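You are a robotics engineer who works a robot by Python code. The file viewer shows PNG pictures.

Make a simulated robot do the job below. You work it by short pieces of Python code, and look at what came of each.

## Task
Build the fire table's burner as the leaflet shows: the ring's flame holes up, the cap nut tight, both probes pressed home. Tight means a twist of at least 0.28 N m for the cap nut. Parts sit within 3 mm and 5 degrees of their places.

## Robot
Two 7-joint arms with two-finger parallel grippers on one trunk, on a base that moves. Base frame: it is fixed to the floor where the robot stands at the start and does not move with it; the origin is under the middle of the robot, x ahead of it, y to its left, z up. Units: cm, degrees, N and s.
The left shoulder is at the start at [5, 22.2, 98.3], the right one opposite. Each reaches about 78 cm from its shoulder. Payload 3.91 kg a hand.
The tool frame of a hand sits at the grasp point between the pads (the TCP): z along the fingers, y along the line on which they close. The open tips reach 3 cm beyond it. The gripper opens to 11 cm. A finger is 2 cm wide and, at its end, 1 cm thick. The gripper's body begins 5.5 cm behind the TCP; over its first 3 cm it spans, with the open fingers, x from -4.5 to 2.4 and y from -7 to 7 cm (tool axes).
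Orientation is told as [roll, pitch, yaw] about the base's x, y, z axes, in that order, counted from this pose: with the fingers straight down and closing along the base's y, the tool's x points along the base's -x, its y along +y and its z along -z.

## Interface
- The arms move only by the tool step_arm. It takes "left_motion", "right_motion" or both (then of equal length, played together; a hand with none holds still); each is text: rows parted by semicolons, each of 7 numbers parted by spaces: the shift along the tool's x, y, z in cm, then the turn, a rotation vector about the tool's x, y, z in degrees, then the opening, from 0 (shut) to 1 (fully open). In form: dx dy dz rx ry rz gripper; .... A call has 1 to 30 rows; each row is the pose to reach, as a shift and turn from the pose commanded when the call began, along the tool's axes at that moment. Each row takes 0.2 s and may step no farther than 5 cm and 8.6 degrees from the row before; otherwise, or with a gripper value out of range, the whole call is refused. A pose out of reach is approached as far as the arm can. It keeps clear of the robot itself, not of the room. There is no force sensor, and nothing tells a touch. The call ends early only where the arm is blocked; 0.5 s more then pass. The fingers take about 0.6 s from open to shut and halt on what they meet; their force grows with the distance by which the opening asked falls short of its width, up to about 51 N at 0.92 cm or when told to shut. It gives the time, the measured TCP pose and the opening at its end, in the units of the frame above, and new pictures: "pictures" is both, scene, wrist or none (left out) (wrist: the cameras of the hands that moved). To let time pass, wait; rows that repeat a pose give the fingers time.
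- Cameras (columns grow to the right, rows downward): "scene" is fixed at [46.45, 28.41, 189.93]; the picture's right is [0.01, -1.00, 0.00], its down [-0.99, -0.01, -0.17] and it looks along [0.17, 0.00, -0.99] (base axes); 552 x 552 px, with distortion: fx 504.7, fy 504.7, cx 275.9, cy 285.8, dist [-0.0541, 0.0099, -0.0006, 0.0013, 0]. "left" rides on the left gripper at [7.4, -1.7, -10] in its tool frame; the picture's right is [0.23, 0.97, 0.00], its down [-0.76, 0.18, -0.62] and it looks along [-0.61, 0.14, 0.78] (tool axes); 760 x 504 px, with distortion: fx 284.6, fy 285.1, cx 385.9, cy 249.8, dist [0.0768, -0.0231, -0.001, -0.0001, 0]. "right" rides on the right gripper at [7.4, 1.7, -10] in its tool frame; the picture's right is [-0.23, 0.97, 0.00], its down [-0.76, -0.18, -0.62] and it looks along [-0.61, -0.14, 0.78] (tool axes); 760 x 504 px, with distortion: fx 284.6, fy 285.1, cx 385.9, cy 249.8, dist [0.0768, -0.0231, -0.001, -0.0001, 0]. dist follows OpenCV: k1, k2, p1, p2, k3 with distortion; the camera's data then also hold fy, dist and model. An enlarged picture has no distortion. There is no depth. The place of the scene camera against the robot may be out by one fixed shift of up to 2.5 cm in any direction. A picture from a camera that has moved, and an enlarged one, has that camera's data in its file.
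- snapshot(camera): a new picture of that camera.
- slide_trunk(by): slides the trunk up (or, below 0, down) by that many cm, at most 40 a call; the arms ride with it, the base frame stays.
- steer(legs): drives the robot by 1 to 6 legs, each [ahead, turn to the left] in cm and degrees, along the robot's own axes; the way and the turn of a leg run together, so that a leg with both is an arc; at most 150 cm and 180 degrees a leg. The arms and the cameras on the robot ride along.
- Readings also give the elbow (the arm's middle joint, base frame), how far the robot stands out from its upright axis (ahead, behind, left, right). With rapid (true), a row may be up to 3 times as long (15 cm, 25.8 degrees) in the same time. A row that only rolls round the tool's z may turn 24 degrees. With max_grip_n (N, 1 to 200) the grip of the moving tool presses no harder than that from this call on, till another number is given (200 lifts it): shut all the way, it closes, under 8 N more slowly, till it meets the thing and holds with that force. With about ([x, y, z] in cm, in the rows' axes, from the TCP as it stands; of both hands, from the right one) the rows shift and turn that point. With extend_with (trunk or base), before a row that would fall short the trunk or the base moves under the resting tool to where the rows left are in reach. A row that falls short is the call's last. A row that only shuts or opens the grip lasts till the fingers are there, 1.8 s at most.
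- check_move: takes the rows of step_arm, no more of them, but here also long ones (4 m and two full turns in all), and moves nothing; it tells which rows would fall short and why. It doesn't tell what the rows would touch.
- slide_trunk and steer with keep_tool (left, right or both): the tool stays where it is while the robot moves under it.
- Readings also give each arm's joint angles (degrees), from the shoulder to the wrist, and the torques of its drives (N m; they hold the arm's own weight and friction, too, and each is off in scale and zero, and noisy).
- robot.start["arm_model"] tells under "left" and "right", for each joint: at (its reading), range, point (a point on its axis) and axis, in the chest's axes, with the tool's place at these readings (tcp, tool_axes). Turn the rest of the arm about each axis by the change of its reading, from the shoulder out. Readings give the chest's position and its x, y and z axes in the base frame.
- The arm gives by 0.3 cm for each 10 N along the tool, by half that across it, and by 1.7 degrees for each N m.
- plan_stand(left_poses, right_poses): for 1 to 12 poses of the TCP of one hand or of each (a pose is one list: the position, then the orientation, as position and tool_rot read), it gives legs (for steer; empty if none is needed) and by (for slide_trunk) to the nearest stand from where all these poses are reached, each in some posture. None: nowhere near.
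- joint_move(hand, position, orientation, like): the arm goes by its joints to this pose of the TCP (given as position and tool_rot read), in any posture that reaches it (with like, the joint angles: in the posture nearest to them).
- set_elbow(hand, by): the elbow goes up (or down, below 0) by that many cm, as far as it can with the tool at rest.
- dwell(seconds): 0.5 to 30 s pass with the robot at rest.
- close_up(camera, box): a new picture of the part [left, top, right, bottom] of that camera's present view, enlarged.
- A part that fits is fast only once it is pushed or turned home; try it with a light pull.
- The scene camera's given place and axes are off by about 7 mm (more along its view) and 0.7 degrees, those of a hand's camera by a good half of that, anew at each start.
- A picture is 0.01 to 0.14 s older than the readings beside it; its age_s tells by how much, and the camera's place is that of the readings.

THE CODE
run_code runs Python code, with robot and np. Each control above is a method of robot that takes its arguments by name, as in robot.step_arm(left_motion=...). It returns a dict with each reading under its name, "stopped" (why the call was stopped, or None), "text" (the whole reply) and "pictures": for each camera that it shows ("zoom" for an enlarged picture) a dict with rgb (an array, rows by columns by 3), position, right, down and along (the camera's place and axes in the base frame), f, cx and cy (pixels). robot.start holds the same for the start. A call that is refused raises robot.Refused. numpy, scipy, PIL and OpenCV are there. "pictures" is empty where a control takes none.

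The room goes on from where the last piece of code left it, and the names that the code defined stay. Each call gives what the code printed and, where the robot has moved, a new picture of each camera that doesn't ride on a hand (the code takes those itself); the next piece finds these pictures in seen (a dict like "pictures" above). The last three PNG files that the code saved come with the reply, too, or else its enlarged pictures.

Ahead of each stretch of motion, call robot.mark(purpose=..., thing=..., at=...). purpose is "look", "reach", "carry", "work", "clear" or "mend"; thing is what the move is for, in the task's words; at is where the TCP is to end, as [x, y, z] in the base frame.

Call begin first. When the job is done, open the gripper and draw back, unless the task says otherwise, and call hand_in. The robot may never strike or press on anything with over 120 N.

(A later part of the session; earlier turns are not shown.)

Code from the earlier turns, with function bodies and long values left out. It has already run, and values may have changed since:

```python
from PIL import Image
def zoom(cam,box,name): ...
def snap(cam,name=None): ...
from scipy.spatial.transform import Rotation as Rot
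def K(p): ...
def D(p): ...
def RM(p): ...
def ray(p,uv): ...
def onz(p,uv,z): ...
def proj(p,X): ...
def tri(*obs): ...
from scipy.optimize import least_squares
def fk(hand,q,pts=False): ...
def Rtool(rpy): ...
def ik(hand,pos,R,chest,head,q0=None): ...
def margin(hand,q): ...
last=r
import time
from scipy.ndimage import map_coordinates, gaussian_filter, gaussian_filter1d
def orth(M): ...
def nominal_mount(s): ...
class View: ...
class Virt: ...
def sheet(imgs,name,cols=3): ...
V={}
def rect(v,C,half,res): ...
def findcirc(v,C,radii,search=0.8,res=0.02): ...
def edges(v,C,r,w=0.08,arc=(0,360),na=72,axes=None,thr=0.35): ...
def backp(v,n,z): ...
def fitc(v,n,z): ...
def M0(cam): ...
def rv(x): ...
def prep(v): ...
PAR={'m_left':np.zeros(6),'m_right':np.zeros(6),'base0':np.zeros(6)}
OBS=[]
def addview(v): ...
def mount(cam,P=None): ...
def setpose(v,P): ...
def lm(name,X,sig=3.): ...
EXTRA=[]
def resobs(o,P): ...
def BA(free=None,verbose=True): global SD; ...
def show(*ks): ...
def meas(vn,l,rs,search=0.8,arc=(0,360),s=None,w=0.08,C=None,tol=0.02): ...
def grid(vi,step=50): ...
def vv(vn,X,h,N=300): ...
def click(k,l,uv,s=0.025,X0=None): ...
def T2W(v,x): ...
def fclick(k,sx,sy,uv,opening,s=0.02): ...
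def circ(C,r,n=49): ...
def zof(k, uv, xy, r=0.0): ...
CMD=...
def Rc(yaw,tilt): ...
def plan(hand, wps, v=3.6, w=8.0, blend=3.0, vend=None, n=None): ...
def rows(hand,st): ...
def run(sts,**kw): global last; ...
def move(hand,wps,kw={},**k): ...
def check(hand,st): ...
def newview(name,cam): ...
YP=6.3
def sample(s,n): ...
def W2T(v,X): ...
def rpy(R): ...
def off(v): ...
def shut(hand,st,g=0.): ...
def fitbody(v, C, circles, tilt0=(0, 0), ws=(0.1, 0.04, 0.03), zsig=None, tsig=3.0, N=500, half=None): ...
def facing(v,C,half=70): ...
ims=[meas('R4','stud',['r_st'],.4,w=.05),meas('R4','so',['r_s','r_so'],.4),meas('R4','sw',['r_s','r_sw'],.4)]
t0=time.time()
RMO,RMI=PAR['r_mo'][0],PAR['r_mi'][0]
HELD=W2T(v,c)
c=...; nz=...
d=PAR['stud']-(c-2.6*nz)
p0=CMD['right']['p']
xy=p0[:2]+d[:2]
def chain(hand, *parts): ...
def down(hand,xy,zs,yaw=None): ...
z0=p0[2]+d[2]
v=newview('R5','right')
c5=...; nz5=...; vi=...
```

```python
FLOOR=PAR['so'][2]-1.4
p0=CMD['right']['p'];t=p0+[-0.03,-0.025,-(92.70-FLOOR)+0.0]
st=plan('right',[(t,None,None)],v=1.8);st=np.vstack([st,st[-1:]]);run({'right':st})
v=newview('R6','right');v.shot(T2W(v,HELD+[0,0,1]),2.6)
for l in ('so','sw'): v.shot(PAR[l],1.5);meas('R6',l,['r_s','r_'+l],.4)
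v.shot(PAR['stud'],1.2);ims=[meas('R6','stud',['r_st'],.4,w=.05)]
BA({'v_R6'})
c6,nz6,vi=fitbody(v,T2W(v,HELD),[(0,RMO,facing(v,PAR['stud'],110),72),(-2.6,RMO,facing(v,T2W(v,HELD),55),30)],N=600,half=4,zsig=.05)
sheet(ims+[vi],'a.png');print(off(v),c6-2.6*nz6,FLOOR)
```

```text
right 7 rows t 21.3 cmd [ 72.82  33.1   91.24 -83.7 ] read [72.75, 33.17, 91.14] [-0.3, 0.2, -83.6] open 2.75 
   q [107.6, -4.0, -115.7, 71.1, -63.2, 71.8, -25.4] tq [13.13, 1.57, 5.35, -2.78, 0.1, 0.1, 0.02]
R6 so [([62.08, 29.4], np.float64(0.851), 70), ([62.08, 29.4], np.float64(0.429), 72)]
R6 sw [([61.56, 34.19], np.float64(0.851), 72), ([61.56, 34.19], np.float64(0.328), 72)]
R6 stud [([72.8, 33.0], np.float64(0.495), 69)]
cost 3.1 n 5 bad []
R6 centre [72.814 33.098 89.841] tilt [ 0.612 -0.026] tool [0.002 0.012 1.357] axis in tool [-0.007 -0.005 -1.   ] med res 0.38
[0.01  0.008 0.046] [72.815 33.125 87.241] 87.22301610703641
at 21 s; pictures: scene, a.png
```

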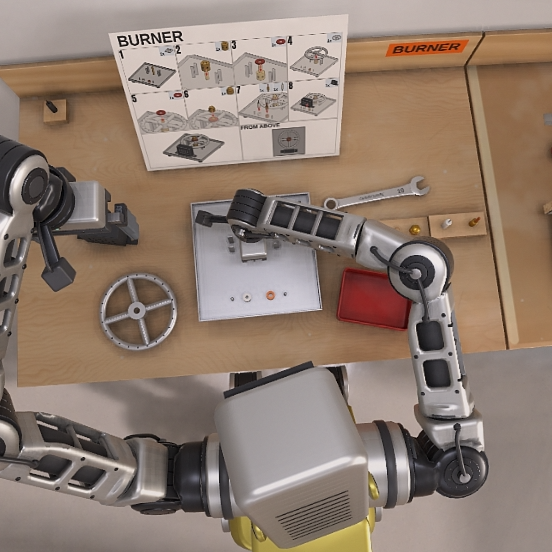

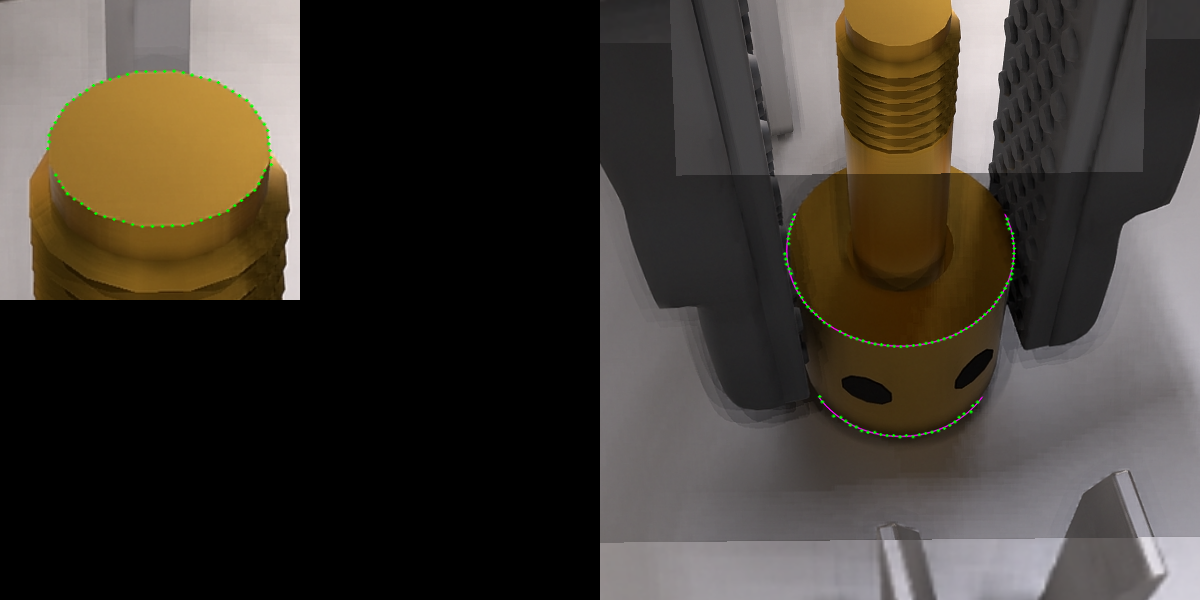

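```python
def grip(hand,g,n=1):
    c=CMD[hand];return np.array([np.r_[c['p'],c['yaw'],g/11,c['tilt']]]*n)
robot.mark(purpose="clear",thing="brass air mixer",at=[72.8,33.1,98.5])
run({'right':grip('right',4.7)})
robot.mark(purpose="reach",thing="first red washer (leaflet step 3)",at=[float(PAR['w1'][0]),float(PAR['w1'][1]),89.45])
p0=CMD['right']['p'];t=np.r_[PAR['w1'][:2],89.45]+[0.04,0.07,0.03]
st=plan('right',[(np.r_[p0[:2],99.5],None,None),(np.r_[t[:2],98.0],None,None),(t,None,None)],blend=4.5,v=3.2)
run({'right':st})
v=newview('R7','right');Image.fromarray(v.base['rgb']).save('r.png')
ims=[]
for l in ('w1','w2'): v.shot(PAR[l],2.);ims.append(meas('R7',l,['r_wo','r_wi'],.4))
BA({'v_R7'});print(W2T(v,PAR['w1']),off(v))
v.shot(PAR['w1'],3.5);ims.append(vv('R7',PAR['w1'],3.5,600));sheet(ims,'a.png')
```

```text
right 1 rows t 21.9 cmd [ 72.82  33.1   91.24 -83.7 ] read [72.76, 33.18, 91.16] [-0.3, 0.2, -83.6] open 4.63 
   q [107.6, -4.0, -115.7, 71.1, -63.2, 71.8, -25.4] tq [12.53, 1.88, 4.91, -2.37, 0.06, 0.01, 0.0]
right 13 rows t 24.9 cmd [ 75.82  13.91  89.48 -83.7 ] read [75.9, 13.94, 89.52] [-0.3, 0.2, -83.6] open 4.63 
   q [110.3, 27.2, -122.1, 91.9, -71.1, 68.0, -36.2] tq [11.95, 0.17, 5.26, -1.54, -0.02, -0.08, 0.0]
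R7 w1 [([75.85, 13.87], np.float64(1.594), 71), ([75.85, 13.87], np.float64(0.655), 72)]
R7 w2 [([76.35, 8.39], np.float64(1.595), 60), ([76.35, 8.39], np.float64(0.656), 72)]
cost 4.5 n 4 bad []
[-0.045 -0.057  2.415] [-0.024  0.024 -0.03 ]
at 25 s; pictures: scene, r.png, a.png
```

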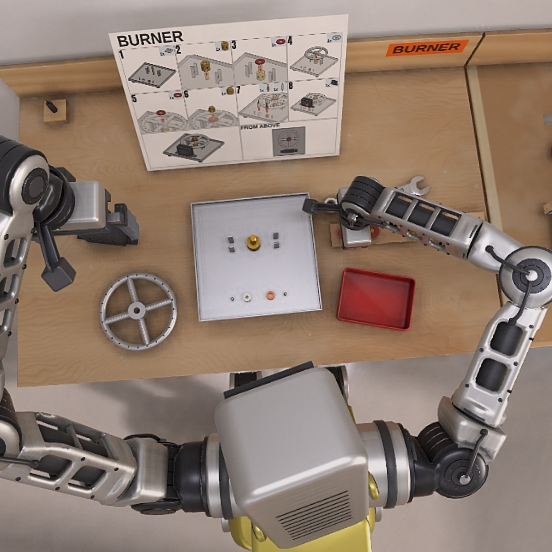

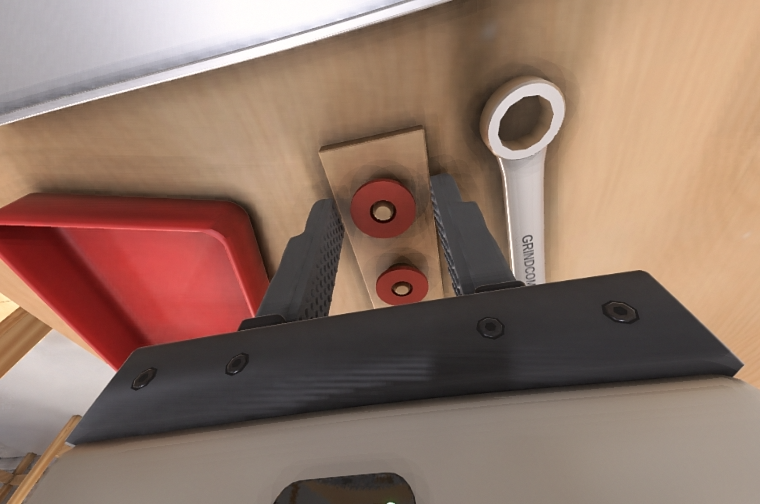

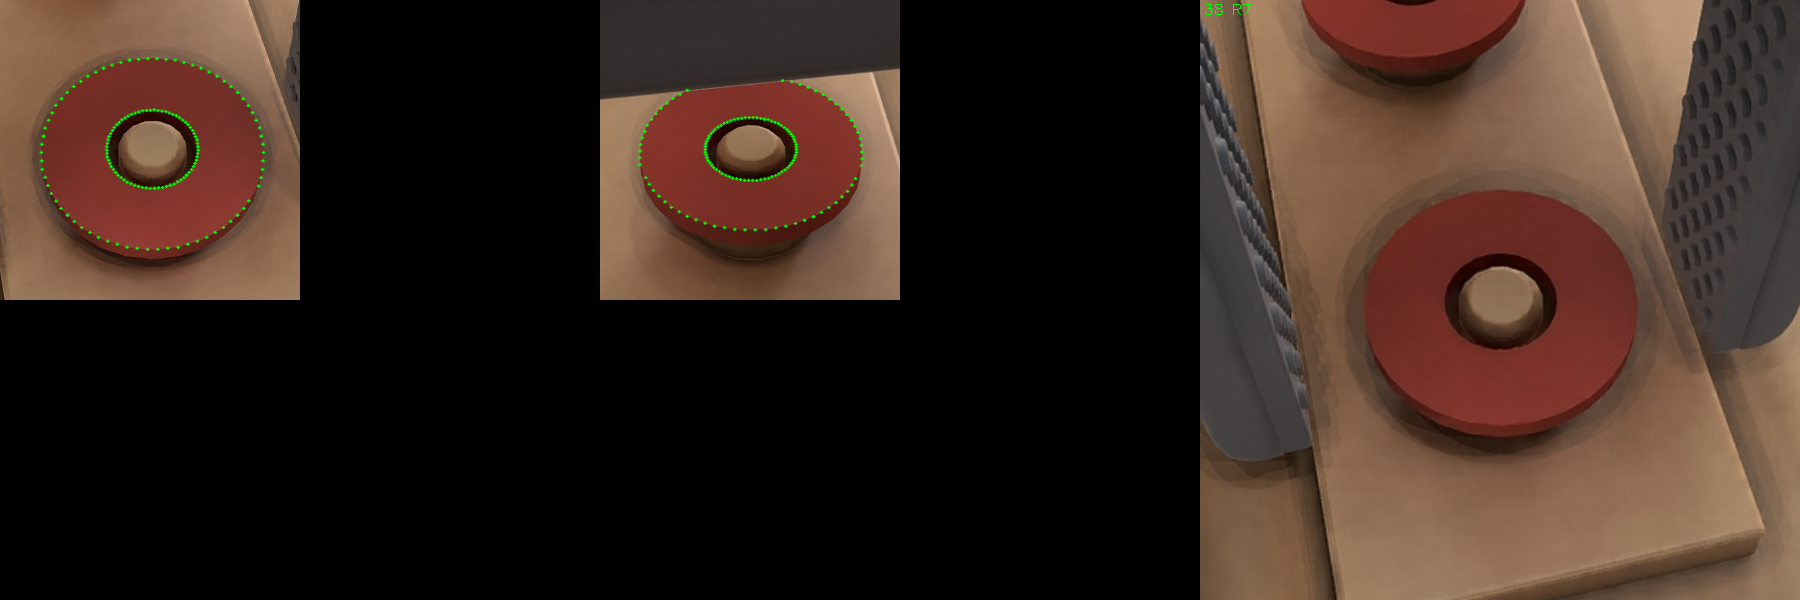

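```python
run({'right':grip('right',0)},max_grip_n=12)
v=newview('R8','right');v.shot(PAR['w1'],2.2);v.shot(PAR['w2'],2)
meas('R8','w2',['r_wo','r_wi'],.4);BA({'v_R8'})
RWO,RWI=PAR['r_wo'][0],PAR['r_wi'][0]
c,nz,vi=fitbody(v,PAR['w1'],[(0,RWO,(0,360),72),(0,RWI,(0,360),48)],N=600,half=2.6)
sheet([vi],'a.png');HELD=W2T(v,c);print(off(v))
```

```text
right 1 rows t 26.5 cmd [ 75.82  13.91  89.48 -83.7 ] read [75.9, 13.93, 89.48] [-0.3, 0.2, -83.6] open 3.13 
   q [110.2, 27.2, -122.1, 91.9, -71.2, 67.9, -36.2] tq [12.45, -0.22, 5.53, -1.7, 0.07, 0.0, 0.0]
R8 w2 [([76.34, 8.4], np.float64(1.594), 57), ([76.34, 8.4], np.float64(0.655), 72)]
cost 2.0 n 2 bad []
R8 centre [75.852 13.837 87.111] tilt [-0.204  1.066] tool [-0.036  0.013  2.358] axis in tool [ 0.004  0.014 -1.   ] med res 0.2
[-0.025  0.044  0.01 ]
at 27 s; pictures: scene, a.png
```

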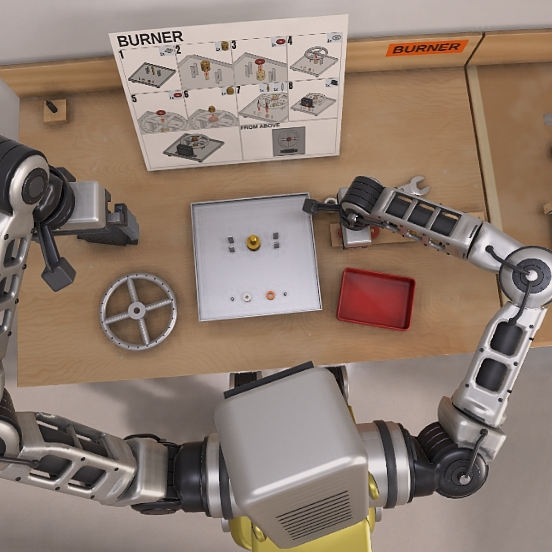

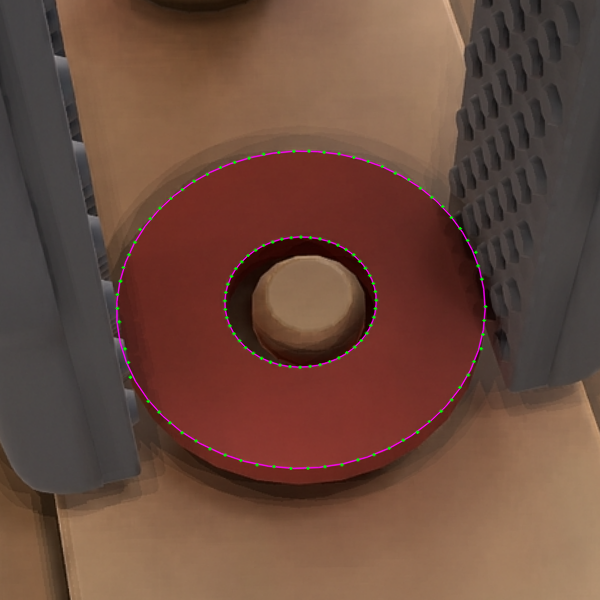

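```python
robot.mark(purpose="carry",thing="first red washer onto the stud",at=[72.83,33.05,92.5])
p0=CMD['right']['p'];Rn=Rc(CMD['right']['yaw'],np.zeros(3))
t=PAR['stud']+[0,0,0.3+0.6]-Rn@HELD+[-0.02,0.05,0.04]
st=plan('right',[(np.r_[p0[:2],99.0],None,None),(np.r_[t[:2],99.5],None,None),(t,None,None)],blend=5,v=3.0)
print(t);run({'right':st})
v=newview('R9','right');v.shot(T2W(v,HELD),2.2);ims=[]
for l in ('so','sw'): v.shot(PAR[l],1.5);meas('R9',l,['r_s','r_'+l],.4)
v.shot(PAR['stud']-[0,0,4],2.5);v.shot(PAR['pFR'],1.5);v.shot(PAR['pNR'],1.5)
BA({'v_R9'})
c,nz,vi=fitbody(v,T2W(v,HELD),[(0,RWO,(0,360),72),(0,RWI,(0,360),48)],N=700,half=2.6,zsig=.03)
vi.dots(vi.px(circ(PAR['stud'],.496,24)),(0,255,255))
v2=vv('R9',PAR['stud']-[0,0,3.5],4,700);v2.dots(v2.px(circ(np.r_[PAR['stud'][:2],FLOOR+2.6],1.4,24)),(0,255,255))
sheet([vi,v2],'a.png');print(off(v),c-.3*nz-PAR['stud'])
```

```text
[72.789 33.103 97.042]
right 12 rows t 29.3 cmd [ 72.79  33.1   97.04 -83.7 ] read [72.72, 33.12, 97.07] [-0.3, 0.1, -83.6] open 3.13 
   q [113.1, -3.3, -112.3, 69.8, -59.3, 77.7, -26.9] tq [12.5, 3.12, 4.81, -2.39, 0.03, -0.08, -0.04]
R9 so [([62.02, 29.38], np.float64(0.853), 70), ([62.02, 29.38], np.float64(0.43), 72)]
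R9 sw [([61.51, 34.19], np.float64(0.853), 72), ([61.51, 34.19], np.float64(0.329), 72)]
cost 3.1 n 4 bad []
R9 centre [72.814 33.075 94.581] tilt [-0.271  0.957] tool [-0.036  0.013  2.358] axis in tool [ 0.005  0.012 -1.   ] med res 0.23
[-0.02  -0.003  0.103] [-0.017  0.056  0.537]
at 29 s; pictures: scene, a.png
```

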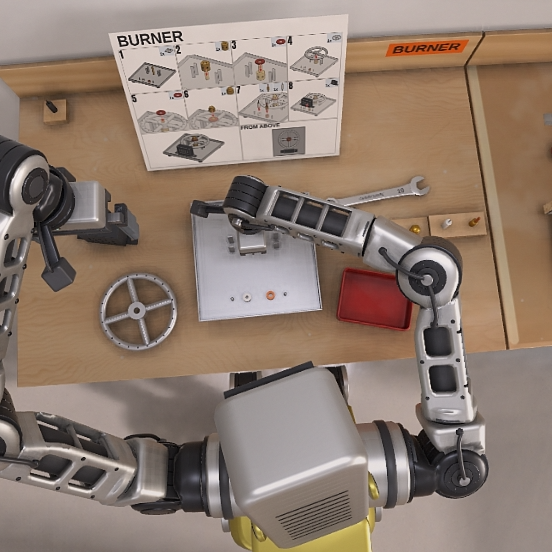

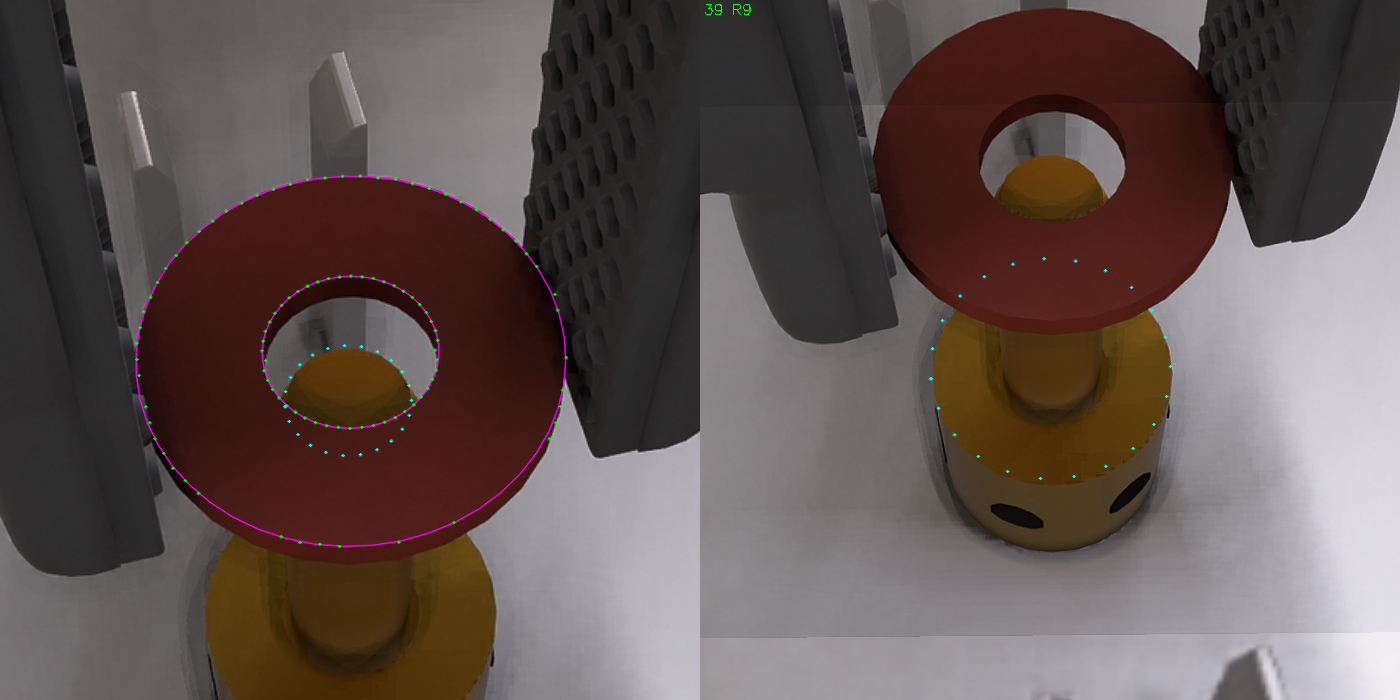

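```python
def arcobs(vn,l,rn,arc,w=0.06,s=0.006,na=40):
    v=V[vn];n=edges(v,PAR[l],PAR[rn][0],w,arc,na)
    Q=backp(v,n,PAR[l][2]);e=np.linalg.norm(Q[:,:2]-PAR[l][:2],axis=1)-PAR[rn][0]
    a=np.arctan2(*(Q[:,:2]-PAR[l][:2]).T[::-1]);A=np.c_[np.cos(a),np.sin(a)]
    s_=least_squares(lambda x:A@x-e,[0,0],loss='cauchy',f_scale=.01);n=n[np.abs(s_.fun)<0.02]
    OBS[:]=[o for o in OBS if not(o['v']==vn and o.get('l')==l and o.get('r')==rn)]
    OBS.append(dict(k='c',v=vn,l=l,r=rn,n=n,s=s));print(vn,l,'shift',s_.x,len(n));return n
v=V['R9'];a=facing(v,PAR['stud'],0)[0]+180
arcobs('R9','stud','r_st',(a-65,a+65));BA({'v_R9'})
c,nz,vi=fitbody(v,T2W(v,HELD),[(0,RWO,(0,360),72),(0,RWI,(0,360),48)],N=700,half=2.6,zsig=.03)
d=PAR['stud']-(c-.3*nz);print(d,off(v))
p0=CMD['right']['p'];xy=p0[:2]+d[:2];z0=p0[2]+d[2];zend=z0-(PAR['stud'][2]-(FLOOR+2.6))+0.04
print(z0,zend)
assert np.linalg.norm(d[:2])<0.12
zs=np.r_[z0+np.array([0.35,0.05,-0.3,-0.8,-1.5,-2.4,-3.2]),zend+0.2,zend,zend]
st=down('right',xy,zs);st[5:,1]-=0.02
run({'right':st})
v=newview('R10','right');v.shot(T2W(v,HELD),2.6)
for l in ('so','sw'): v.shot(PAR[l],1.5);meas('R10',l,['r_s','r_'+l],.4)
v.shot(PAR['stud'],1.2);meas('R10','stud',['r_st'],.4,w=.05);BA({'v_R10'})
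c,nz,vi=fitbody(v,T2W(v,HELD),[(0,RWO,facing(v,PAR['stud'],140),72)],N=700,half=3,zsig=.05)
sheet([vi],'a.png');print(off(v),c-.3*nz,FLOOR+2.6)
```

```text
R9 stud shift [-0.     0.026] 40
cost 4.9 n 5 bad []
R9 centre [72.816 33.062 94.601] tilt [-0.204  0.915] tool [-0.036  0.013  2.358] axis in tool [ 0.005  0.013 -1.   ] med res 0.22
[ 0.015 -0.043 -0.558] [-0.02   0.014  0.083]
96.48446787798379 92.60377778792721
right 10 rows t 31.5 cmd [ 72.8   33.04  92.6  -83.7 ] read [72.68, 32.92, 92.55] [-0.3, 0.1, -83.6] open 3.13 
   q [109.0, -3.5, -114.8, 71.5, -62.4, 73.1, -25.5] tq [12.36, 1.71, 4.89, -2.35, 0.06, 0.0, 0.0]
R10 so [([62.0, 29.3], np.float64(0.853), 70), ([62.0, 29.3], np.float64(0.43), 72)]
R10 sw [([61.49, 34.11], np.float64(0.853), 72), ([61.49, 34.11], np.float64(0.329), 72)]
R10 stud [([72.76, 32.91], np.float64(0.496), 69)]
cost 6.6 n 5 bad []
R10 centre [72.76  32.947 90.154] tilt [-0.116  0.91 ] tool [-0.036  0.012  2.36 ] axis in tool [ 0.003  0.013 -1.   ] med res 0.33
[0.052 0.065 0.09 ] [72.755 32.946 89.854] 89.82301610703641
at 32 s; pictures: scene, a.png
```

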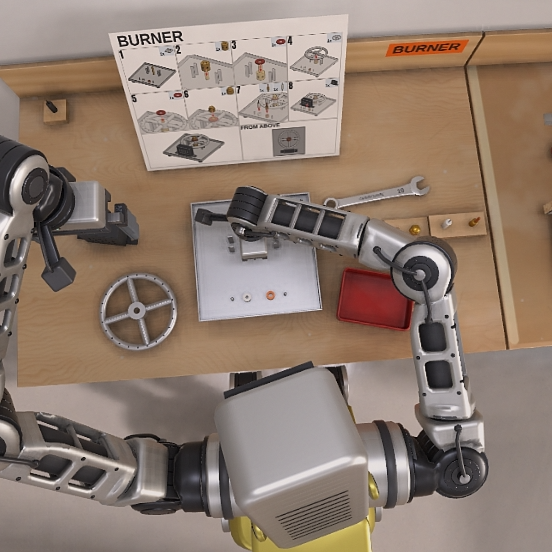

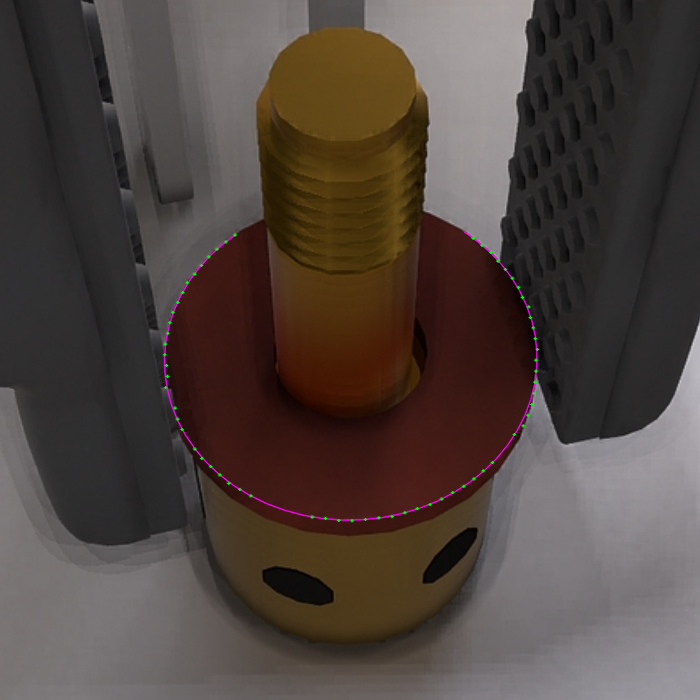

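```python
robot.mark(purpose="clear",thing="first red washer",at=[72.8,33.0,98.5])
run({'right':grip('right',4.7)})
robot.mark(purpose="reach",thing="second red washer (leaflet step 5)",at=[float(PAR['w2'][0]),float(PAR['w2'][1]),89.62])
p0=CMD['right']['p'];t=np.r_[PAR['w2'][:2],89.62]+[0.0,0.05,0.0]
st=plan('right',[(np.r_[p0[:2],99.5],None,None),(np.r_[t[:2],98.0],None,None),(t,None,None)],blend=4.5,v=3.2)
run({'right':st})
v=newview('R11','right');Image.fromarray(v.base['rgb']).save('r.png')
v.shot(PAR['w2'],2.);meas('R11','w2',['r_wo','r_wi'],.4)
BA({'v_R11'});print(W2T(v,PAR['w2']),off(v))
# the scene camera now sees ring and pan freely
Sv=V['S'];S1=View('S1','scene',snap('scene'));S1.R,S1.p=Sv.R,Sv.p;S1.shot(PAR['hub'],8);S1.shot(PAR['stud']-[0,0,3],7)
i1,g=rect(S1,PAR['hub']-[0,0,.6],9,0.025);i2,g=rect(S1,np.r_[PAR['stud'][:2],91.8],9,0.025)
sheet([i1.astype(np.uint8),i2.astype(np.uint8)],'a.png')
```

```text
right 1 rows t 32.1 cmd [ 72.8   33.04  92.6  -83.7 ] read [72.68, 32.92, 92.54] [-0.3, 0.1, -83.6] open 4.73 
   q [109.0, -3.5, -114.8, 71.5, -62.4, 73.1, -25.5] tq [12.62, 2.09, 4.98, -2.46, 0.08, 0.0, 0.0]
right 14 rows t 35.4 cmd [ 76.28   8.41  89.62 -83.7 ] read [76.14, 8.41, 89.54] [-0.3, 0.1, -83.6] open 4.73 
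   q [111.8, 35.5, -124.1, 94.5, -72.6, 68.6, -41.8] tq [12.2, -0.51, 5.75, -1.48, 0.08, 0.04, 0.03]
R11 w2 [([76.35, 8.37], np.float64(1.591), 70), ([76.35, 8.37], np.float64(0.654), 72)]
cost 2.9 n 2 bad []
[-0.004  0.067  2.487] [0.057 0.059 0.034]
at 35 s; pictures: scene, r.png, a.png
```

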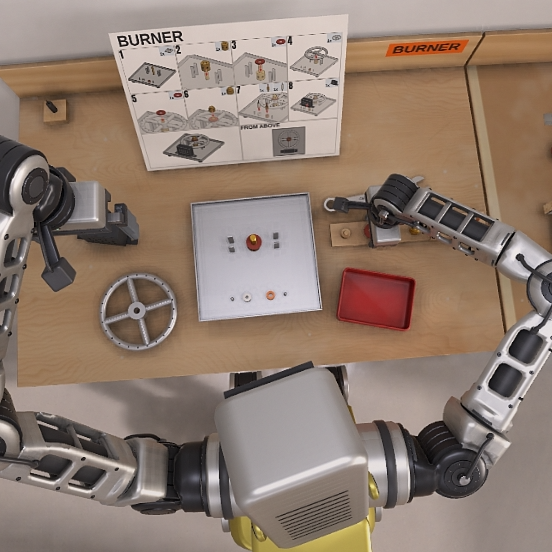

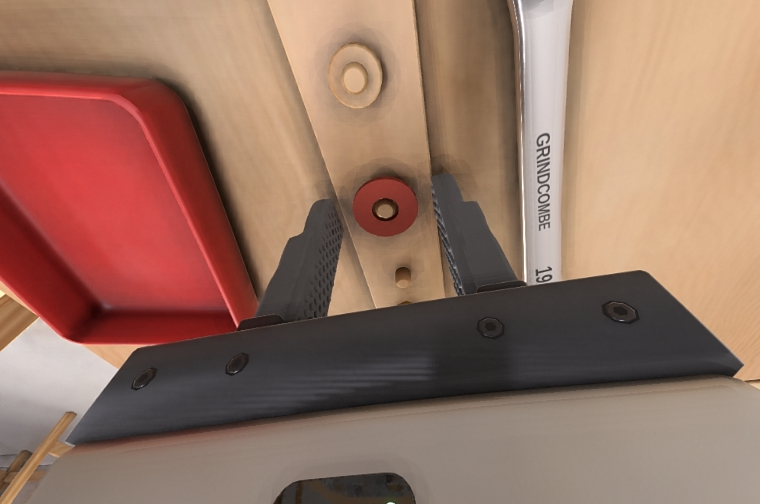

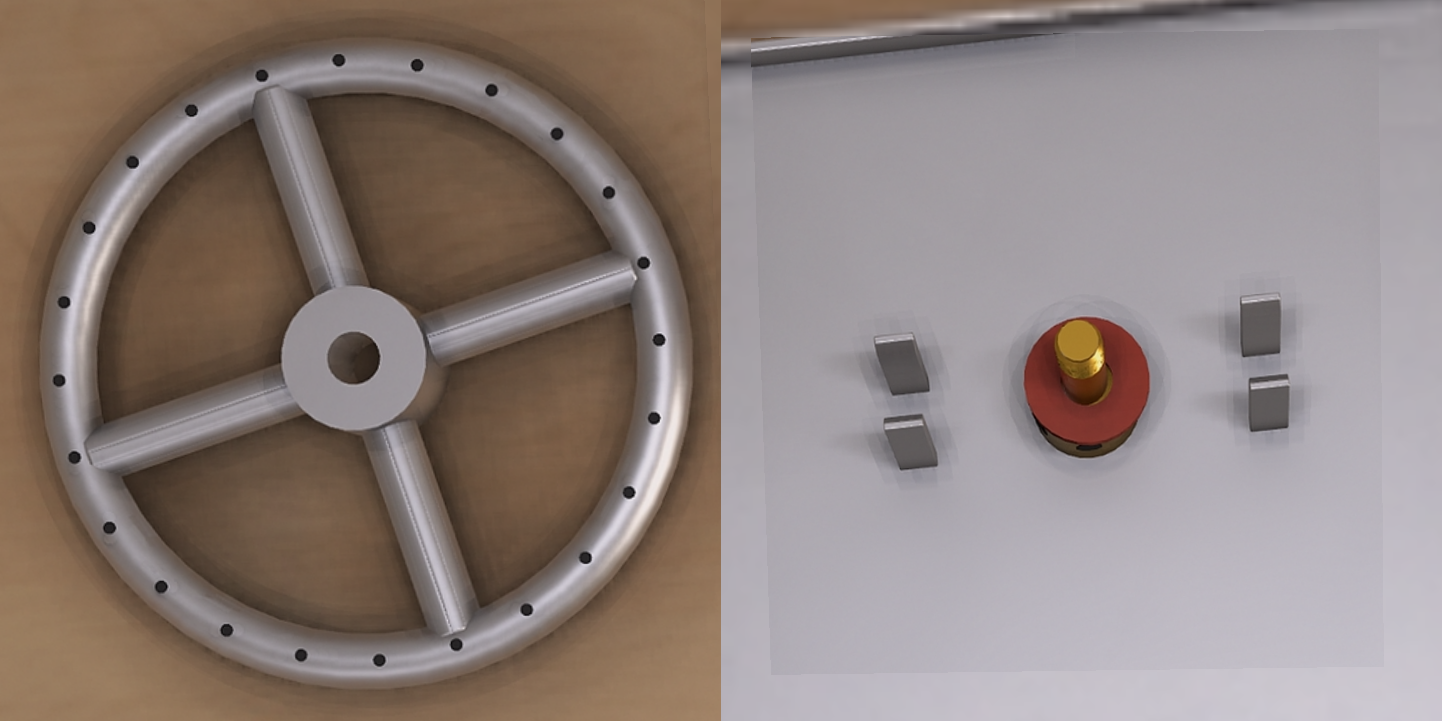

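```python
chest=np.array(last['chest position']);head=last['robot x, y, heading'][2];print(chest,head,last['left_position'],last['left_joint angles'])
YR=18.86;H=Rot.from_euler('z',head,degrees=True).as_matrix()
tp=np.r_[PAR['hub'][:2],98.0]
q1,e=ik('left',tp,Rtool([0,0,YR-45]),chest,head,[100,65,-104,120,90,-85,30]);print(q1,e)
q0=np.array(last['left_joint angles'])
for s in np.linspace(0,1,9):
    T,A,P=fk('left',q0+(q1-q0)*s,True);print(np.round(H@T+chest,1),np.round(H@A[:,2],2),'elbow',np.round(H@P[3]+chest))
for p,y in [(np.r_[PAR['hub'][:2],89.6],YR-45),(np.r_[PAR['stud'][:2],102],YP-45),(np.r_[PAR['stud'][:2],94.7],YP-45)]:
    print(ik('left',p,Rtool([0,0,y]),chest,head,q1))
```

```text
[ 27.39  23.32 110.21] 4.4 [64.9, 53.38, 128.01] [-22.7, 146.8, 51.1, 68.4, 137.0, -115.1, 26.6]
[109.447  77.079 -96.793 124.402 100.485 -97.572  17.209] 7.623866427168435e-05
[ 64.7  53.3 128. ] [ 0. -0. -1.] elbow [ 41.  62. 133.]
[ 59.7  63.3 127.9] [ 0.07  0.05 -1.  ] elbow [ 33.  65. 133.]
[ 54.4  70.9 124.4] [ 0.09  0.03 -1.  ] elbow [ 27.  68. 129.]
[ 51.   75.1 118. ] [ 0.09 -0.05 -0.99] elbow [ 24.  71. 125.]
[ 50.6  75.5 110.7] [ 0.07 -0.15 -0.99] elbow [ 23.  73. 119.]
[ 52.6  72.4 104.5] [ 0.04 -0.22 -0.98] elbow [ 24.  75. 114.]
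[ 55.5  67.2 100.6] [ 0.   -0.22 -0.98] elbow [ 28.  76. 111.]
[57.8 61.4 98.7] [-0.02 -0.15 -0.99] elbow [ 33.  76. 111.]
[58.7 56.8 98. ] [-0.  0. -1.] elbow [ 37.  75. 113.]
(array([  99.82 ,   77.996, -104.207,  126.033,   88.937,  -85.085,
         17.278]), np.float64(6.376222457391454e-05))
(array([106.618,  21.719, -92.615,  86.591, 105.206, -94.455,  22.001]), np.float64(0.0002413422215801042))
(array([ 99.195,  22.694, -95.797,  90.108,  98.478, -87.783,  23.707]), np.float64(0.00021398751111984996))
at 35 s; pictures: none, as the robot has not moved
```

```python
robot.mark(purpose="reach",thing="burner ring (leaflet step 4)",at=[float(PAR['hub'][0]),float(PAR['hub'][1]),89.6])
tp=np.r_[PAR['hub'][:2],97.0]
try:
    r=robot.joint_move(hand='left',position=[float(x) for x in tp],orientation=[0,0,YR-45],like=[float(x) for x in q1]);last=r;print(r['text'])
    CMD['left']=dict(p=tp.copy(),yaw=YR-45,g=1.0,tilt=np.zeros(3))
    v=newview('L2','left');Image.fromarray(v.base['rgb']).save('l.png')
except robot.Refused as e: print('refused',e)
```

```text
clock: 40.3
left_position: [58.87, 56.86, 97.01]
left_tool_rot: [-0.2, 0.2, -26.0]
left_opening: 10.98
left_joint angles: [97.3, 77.8, -86.9, 125.0, 97.4, -97.6, 17.3]
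left_joint torques: [5.57, -0.38, 5.75, -0.04, -0.03, 0.03, -0.08]
left_elbow: [36.85, 74.99, 112.14]
right_position: [76.14, 8.53, 89.65]
right_tool_rot: [-0.3, 0.1, -83.6]
right_opening: 4.73
right_joint angles: [111.4, 35.2, -124.8, 94.4, -72.7, 67.7, -41.8]
right_joint torques: [11.5, -1.24, 5.27, -1.74, 0.04, 0.0, 0.04]
right_elbow: [58.95, -12.46, 119.2]
trunk travel left (down, up): [-35.3, 13.0]
robot x, y, heading: [27.21, 22.91, 4.4]
stands out: [53.2, 29.3, 57.2, 45.4]
chest position: [27.43, 23.28, 110.91]
chest axes: [[0.9971, 0.0759, -0.0005], [-0.0759, 0.9971, -0.0001], [0.0005, 0.0002, 1.0]]
at 40 s; pictures: scene, l.png
```

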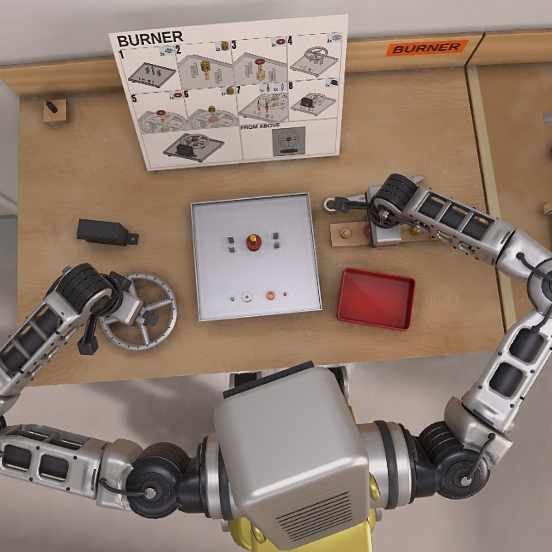

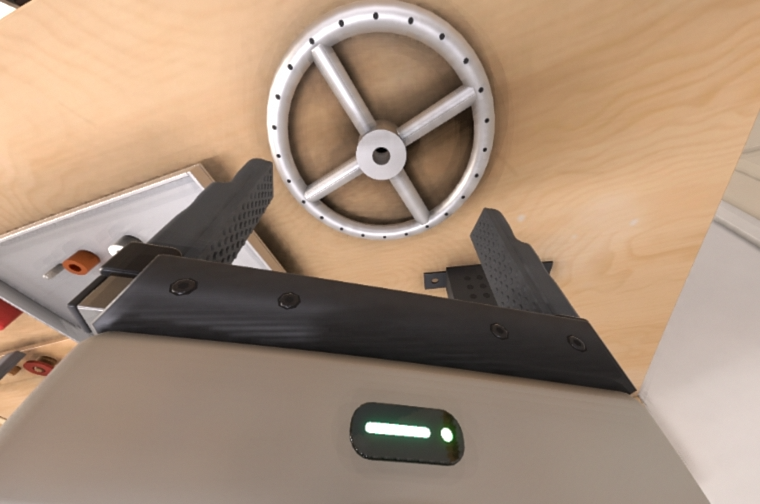

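```python
v=V['L2'];v.mosaic([255,0,510,250],130,86);v.shot(PAR['hub'],2.3);v.shot(PAR['so'],1.5);v.shot(PAR['pNL'],1.2);v.shot(PAR['tabR'],1.5)
ims=[meas('L2','hub',['r_ho','r_hi'],.5),meas('L2','so',['r_s','r_so'],.5)]
BA({'v_L2','hub'})
def darkdot(v,X,search=0.35,rad=0.15):
    img,g=rect(v,X,search+0.3,0.015);L=img.mean(2)
    if L.min()<=0: return None
    sc=gaussian_filter(L,rad/0.015*0.6);m=int(0.3/0.015);i,j=np.unravel_index(sc[m:-m,m:-m].argmin(),sc[m:-m,m:-m].shape);i+=m;j+=m
    I,J=np.indices(L.shape);rr=np.hypot(I-i,J-j)*0.015
    lo=np.median(L[rr<rad*.5]);hi=np.percentile(L[(rr>rad*1.4)&(rr<rad*1.9)],25)
    if hi<lo*1.5+5: return None
    w=np.clip(((lo+hi)/2-L)/(hi-lo)*3+.5,0,1)*(rr<rad*1.5)
    A=w.sum()*0.015**2
    if not 0.5<A/(np.pi*rad*rad)<1.7: return None
    return v.n(np.array([X[0]-np.interp((I*w).sum()/w.sum(),np.arange(len(g)),g),X[1]-np.interp((J*w).sum()/w.sum(),np.arange(len(g)),g),X[2]]))[0]
lm('ringp',[18.86,7.5,0.5],1.0)
def fh(P,k):
    a=np.radians(P['ringp'][0]+15*k);return P['hub']+np.array([P['ringp'][1]*np.cos(a),P['ringp'][1]*np.sin(a),-P['ringp'][2]])
for vn in ('S','L1','L2'):
    n_=0
    for k in range(24):
        n=darkdot(V[vn],fh(PAR,k))
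        if n is not None: OBS.append(dict(k='pt',v=vn,l=f'fh{k}',n=n,s=0.03,f=(lambda P,k=k:fh(P,k))));n_+=1
    print(vn,n_)
for l in('pNL','tabR'):
    vi=vv('L2',PAR[l],1.0);vi.dots(vi.px(PAR[l]));ims.append(vi)
BA();show('hub','ringp','m_left','m_right','v_L2','stud')
vi=vv('L2',PAR['hub']-[0,0,1],3.5,600);sheet(ims,'a.png',4);sheet([vi],'b.png')
print(W2T(v,PAR['hub']),off(v),rpy(v.Rt))
```

```text
L2 hub [([58.81, 56.88], np.float64(1.803), 69), ([58.81, 56.88], np.float64(0.657), 70)]
L2 so [([62.29, 29.26], np.float64(0.856), 70), ([62.29, 29.26], np.float64(0.431), 72)]
cost 54.5 n 122 bad []
S 24
L1 15
L2 23
cost 72.1 n 184 bad []
hub [58.714 56.842 87.402] +- [0.041 0.04  0.086]
ringp [18.876  7.51   0.499] +- [0.062 0.01  0.017]
m_left [ 0.103  0.127 -0.708 -0.403  0.031 -0.056] +- [0.032 0.026 0.072 0.063 0.079 0.063]
m_right [-0.384 -0.04   0.369 -0.251 -0.217 -0.168] +- [0.027 0.015 0.072 0.047 0.051 0.057]
v_L2 [-0.059 -0.052 -0.051  0.02   0.007  0.006] +- [0.044 0.042 0.043 0.054 0.057 0.041]
stud [72.825 33.037 93.815] +- [0.024 0.029 0.078]
[ 0.038 -0.021  9.648] [-0.087 -0.027 -0.05 ] [ -0.155   0.128 -26.087]
at 40 s; pictures: a.png, b.png
```

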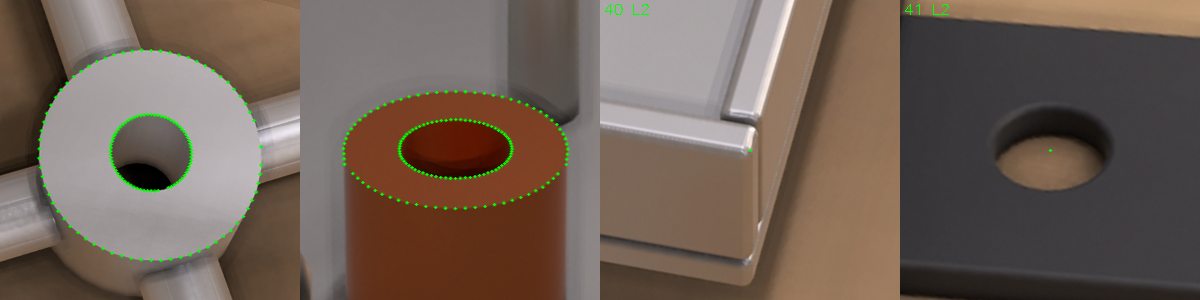

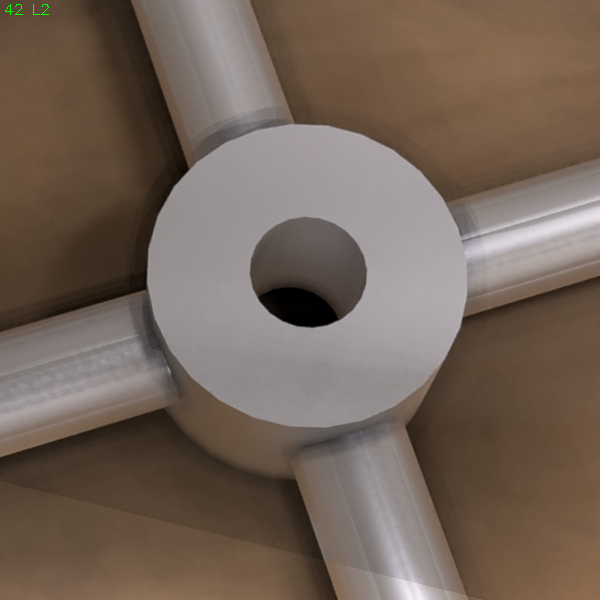

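```python
FLOOR=PAR['so'][2]-1.4
t=PAR['hub']+[0,0,3.0-0.76]+off(V['L2'])+[0.01,-0.01,0.02]
st=plan('left',[(np.r_[t[:2],t[2]+3],None,5.2),(t,None,None)],v=2.2,blend=1)
st=np.vstack([st,st[-1:]]);st=shut('left',st)
run({'left':st},max_grip_n=42)
v=newview('L3','left');Image.fromarray(v.base['rgb']).save('l.png')
v.mosaic([190,0,570,290],130,86);v.shot(PAR['hub'],2.4)
sheet([vv('L3',PAR['hub']-[0,0,.5],3.5,700)],'a.png')
```

```text
left 8 rows t 42.6 cmd [ 58.64  56.8   89.61 -26.14] read [58.64, 56.76, 89.63] [0.0, 0.0, -26.1] open 3.44 
   q [87.3, 78.5, -92.4, 126.1, 86.6, -86.3, 17.2] tq [6.67, 0.15, 4.86, 0.63, 0.14, -0.05, -0.13]
at 43 s; pictures: scene, l.png, a.png
```

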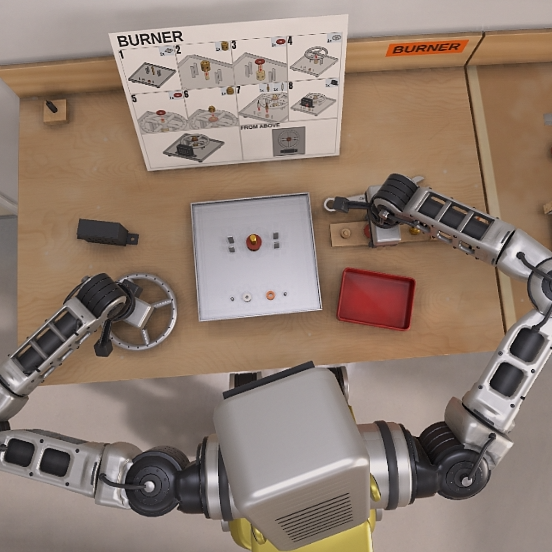

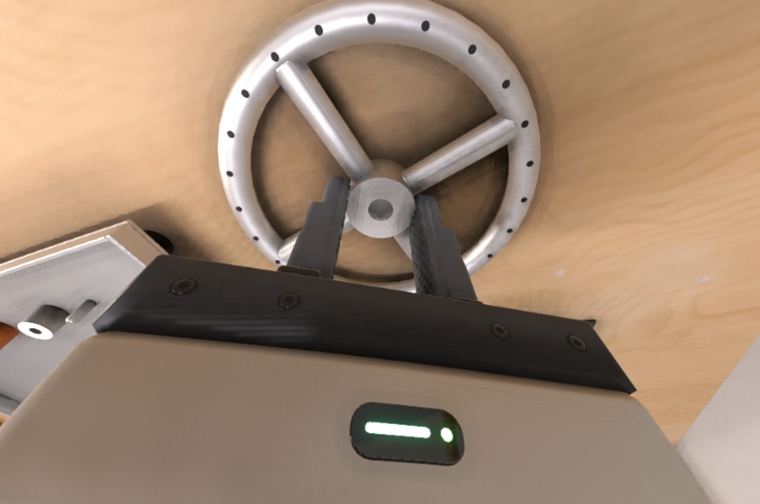

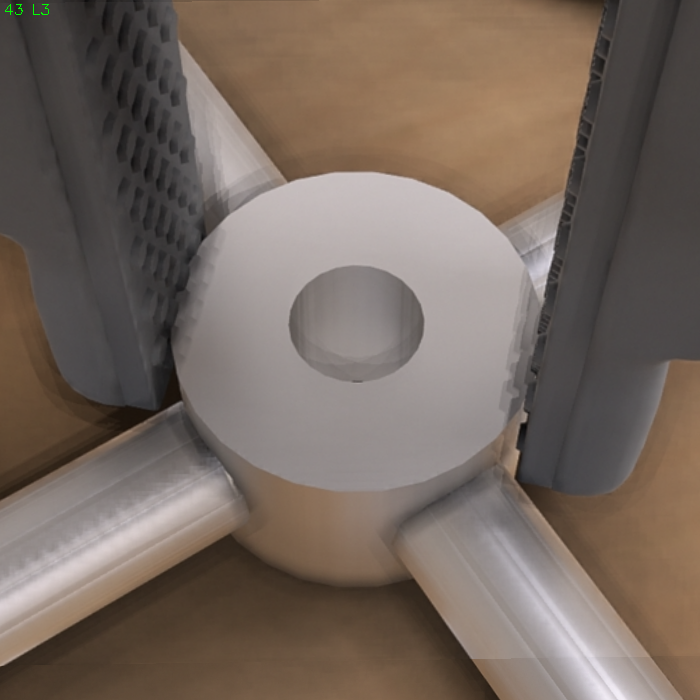

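```python
RHO,RHI=PAR['r_ho'][0],PAR['r_hi'][0]
def fitring(v,C,yaw,tilt=(0,0),N=700,half=9):
    x=np.r_[C,tilt,yaw].astype(float);Rf,dz=PAR['ringp'][1:]
    def body(x): return rv([x[3],x[4],0])@rv([0,0,x[5]])
    def hole(x,k): a=np.radians(15*k);return x[:3]+body(x)@np.array([Rf*np.cos(a),Rf*np.sin(a),-dz])
    for it in range(2):
        ds=[(k,darkdot(v,hole(x,k))) for k in range(24)];ds=[d for d in ds if d[1] is not None];Rb=body(x)
        ns=[(r,edges(v,x[:3],r,0.1 if it==0 else 0.04,(0,360),60,(Rb[:,0],Rb[:,1]))) for r in (RHO,RHI)]
        def res(x):
            nz=body(x)[:,2];out=[]
            for r,n in ns:
                d=np.c_[n,np.ones(len(n))]@v.R.T;Q=v.p+d*(((x[:3]-v.p)@nz)/(d@nz))[:,None];out.append((np.linalg.norm(Q-x[:3],axis=1)-r)/0.015)
            for k,n in ds:
                d=v.R@np.r_[n,1];out.append(np.cross(d/np.linalg.norm(d),hole(x,k)-v.p)/0.015)
            return np.concatenate(out)
        s=least_squares(res,x,loss='cauchy');x=s.x
    vi=v.virt(x[:3],half,N);vi.dots(vi.px([hole(x,k) for k in range(24)]),(255,0,255));
    for k,n in ds: vi.dots(vi.fromn(n[None]))
    for r,n in ns: vi.dots(vi.fromn(n))
    nz=body(x)[:,2];print(v.name,'ring',x,'holes',len(ds),'tool',W2T(v,x[:3]),nz@v.Rt,'res',np.median(np.abs(s.fun)).round(2))
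    return x[:3],nz,x[5],vi
c,nz,yr,vi=fitring(V['L3'],PAR['hub'],18.87);HL=W2T(V['L3'],c);dyaw=yr-rpy(V['L3'].Rt)[2];print(dyaw)
# the washer on the stud becomes a landmark
V['S'].tiles_old=V['S'].tiles;V['S'].tiles=S1.tiles
lm('w1b',np.r_[PAR['stud'][:2]-0.06,FLOOR+2.9],1.);EXTRA.append(lambda P:(P['w1b'][2]-P['so'][2]-1.5)/0.015)
v2=meas('S','w1b',['r_wo'],.3,arc=(30,330));BA({'w1b'});show('w1b');sheet([vi,v2],'a.png')
robot.mark(purpose="carry",thing="burner ring onto the stud, spokes into the forks",at=[72.83,33.04,94.8])
yawL=YP-dyaw-0.05;p0=CMD['left']['p']
t=PAR['stud']+[0,0,2.4+0.75]-Rc(yawL,np.zeros(3))@HL+[-0.03,0,0.05]
st=plan('left',[(np.r_[p0[:2],101.0],None,None),(np.r_[t[:2],101.5],yawL,None),(t,None,None)],blend=6,v=2.6)
print(t,len(st));check('left',st)
```

```text
L3 ring [58.707 56.785 87.442 -0.065  0.008 18.93 ] holes 15 tool [0.002 0.002 2.226] [ 0.001  0.001 -1.   ] res 0.11
45.07003115674597
S w1b [([72.76, 32.98], np.float64(1.597), 62)]
cost 52.4 n 185 bad []
w1b [72.756 32.978 90.211] +- [0.01  0.008 0.015]
[72.795 33.034 99.241] 18
every row is in reach
at 43 s; pictures: scene, a.png
```

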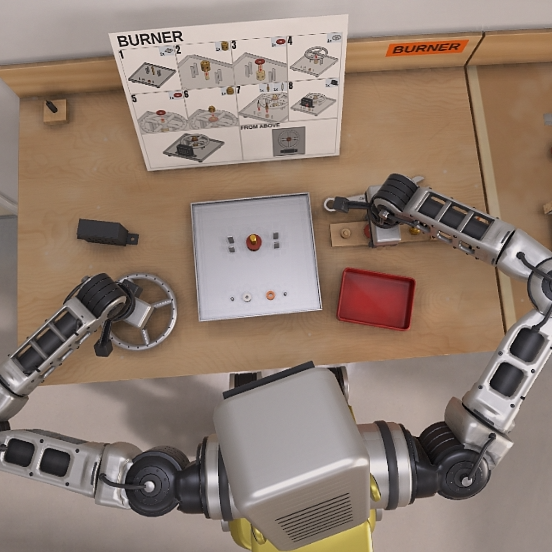

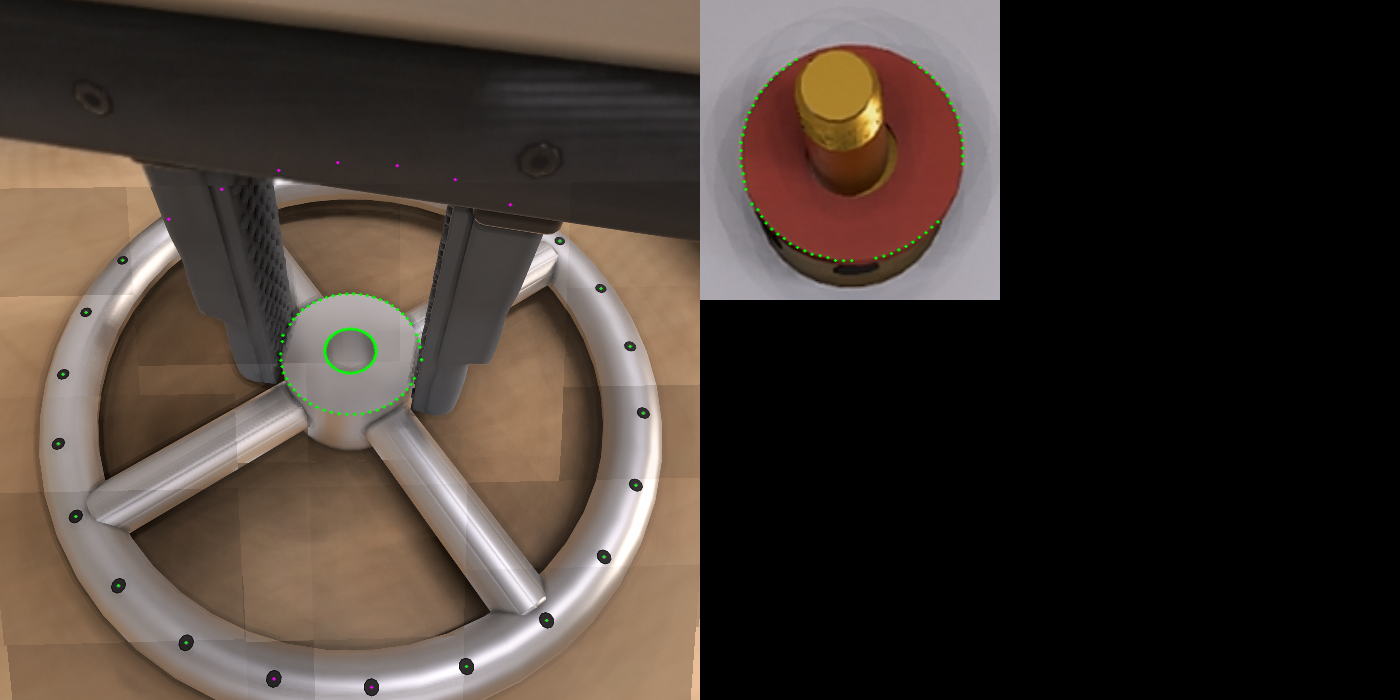

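```python
run({'left':st})
v=newview('L4','left');Image.fromarray(v.base['rgb']).save('l.png')
v.mosaic([150,0,610,290],130,86);v.shot(T2W(v,HL),2.4);v.shot(PAR['w1b'],2.2)
for l in ('so','sw','pNR','pFR'): v.shot(PAR[l],1.5)
c,nz,yr,vi=fitring(v,T2W(v,HL),YP)
v2=vv('L4',PAR['w1b'],3,700);v2.dots(v2.px(circ(PAR['w1b'],1.6,24)),(0,255,255))
sheet([vi,v2],'a.png')
```

```text
left 18 rows t 46.7 cmd [ 72.8   33.03  99.24 -38.82] read [72.92, 33.01, 99.23] [0.2, 0.1, -38.5] open 3.44 
   q [97.6, 22.5, -87.0, 89.1, 96.8, -96.2, 24.2] tq [13.11, -0.24, 6.48, -0.55, -0.07, 0.1, 0.01]
L4 ring [72.894 32.994 96.982  0.064 -0.023  6.566] holes 14 tool [-0.    -0.001  2.226] [ 0.     0.001 -1.   ] res 0.14
at 47 s; pictures: scene, l.png, a.png
```

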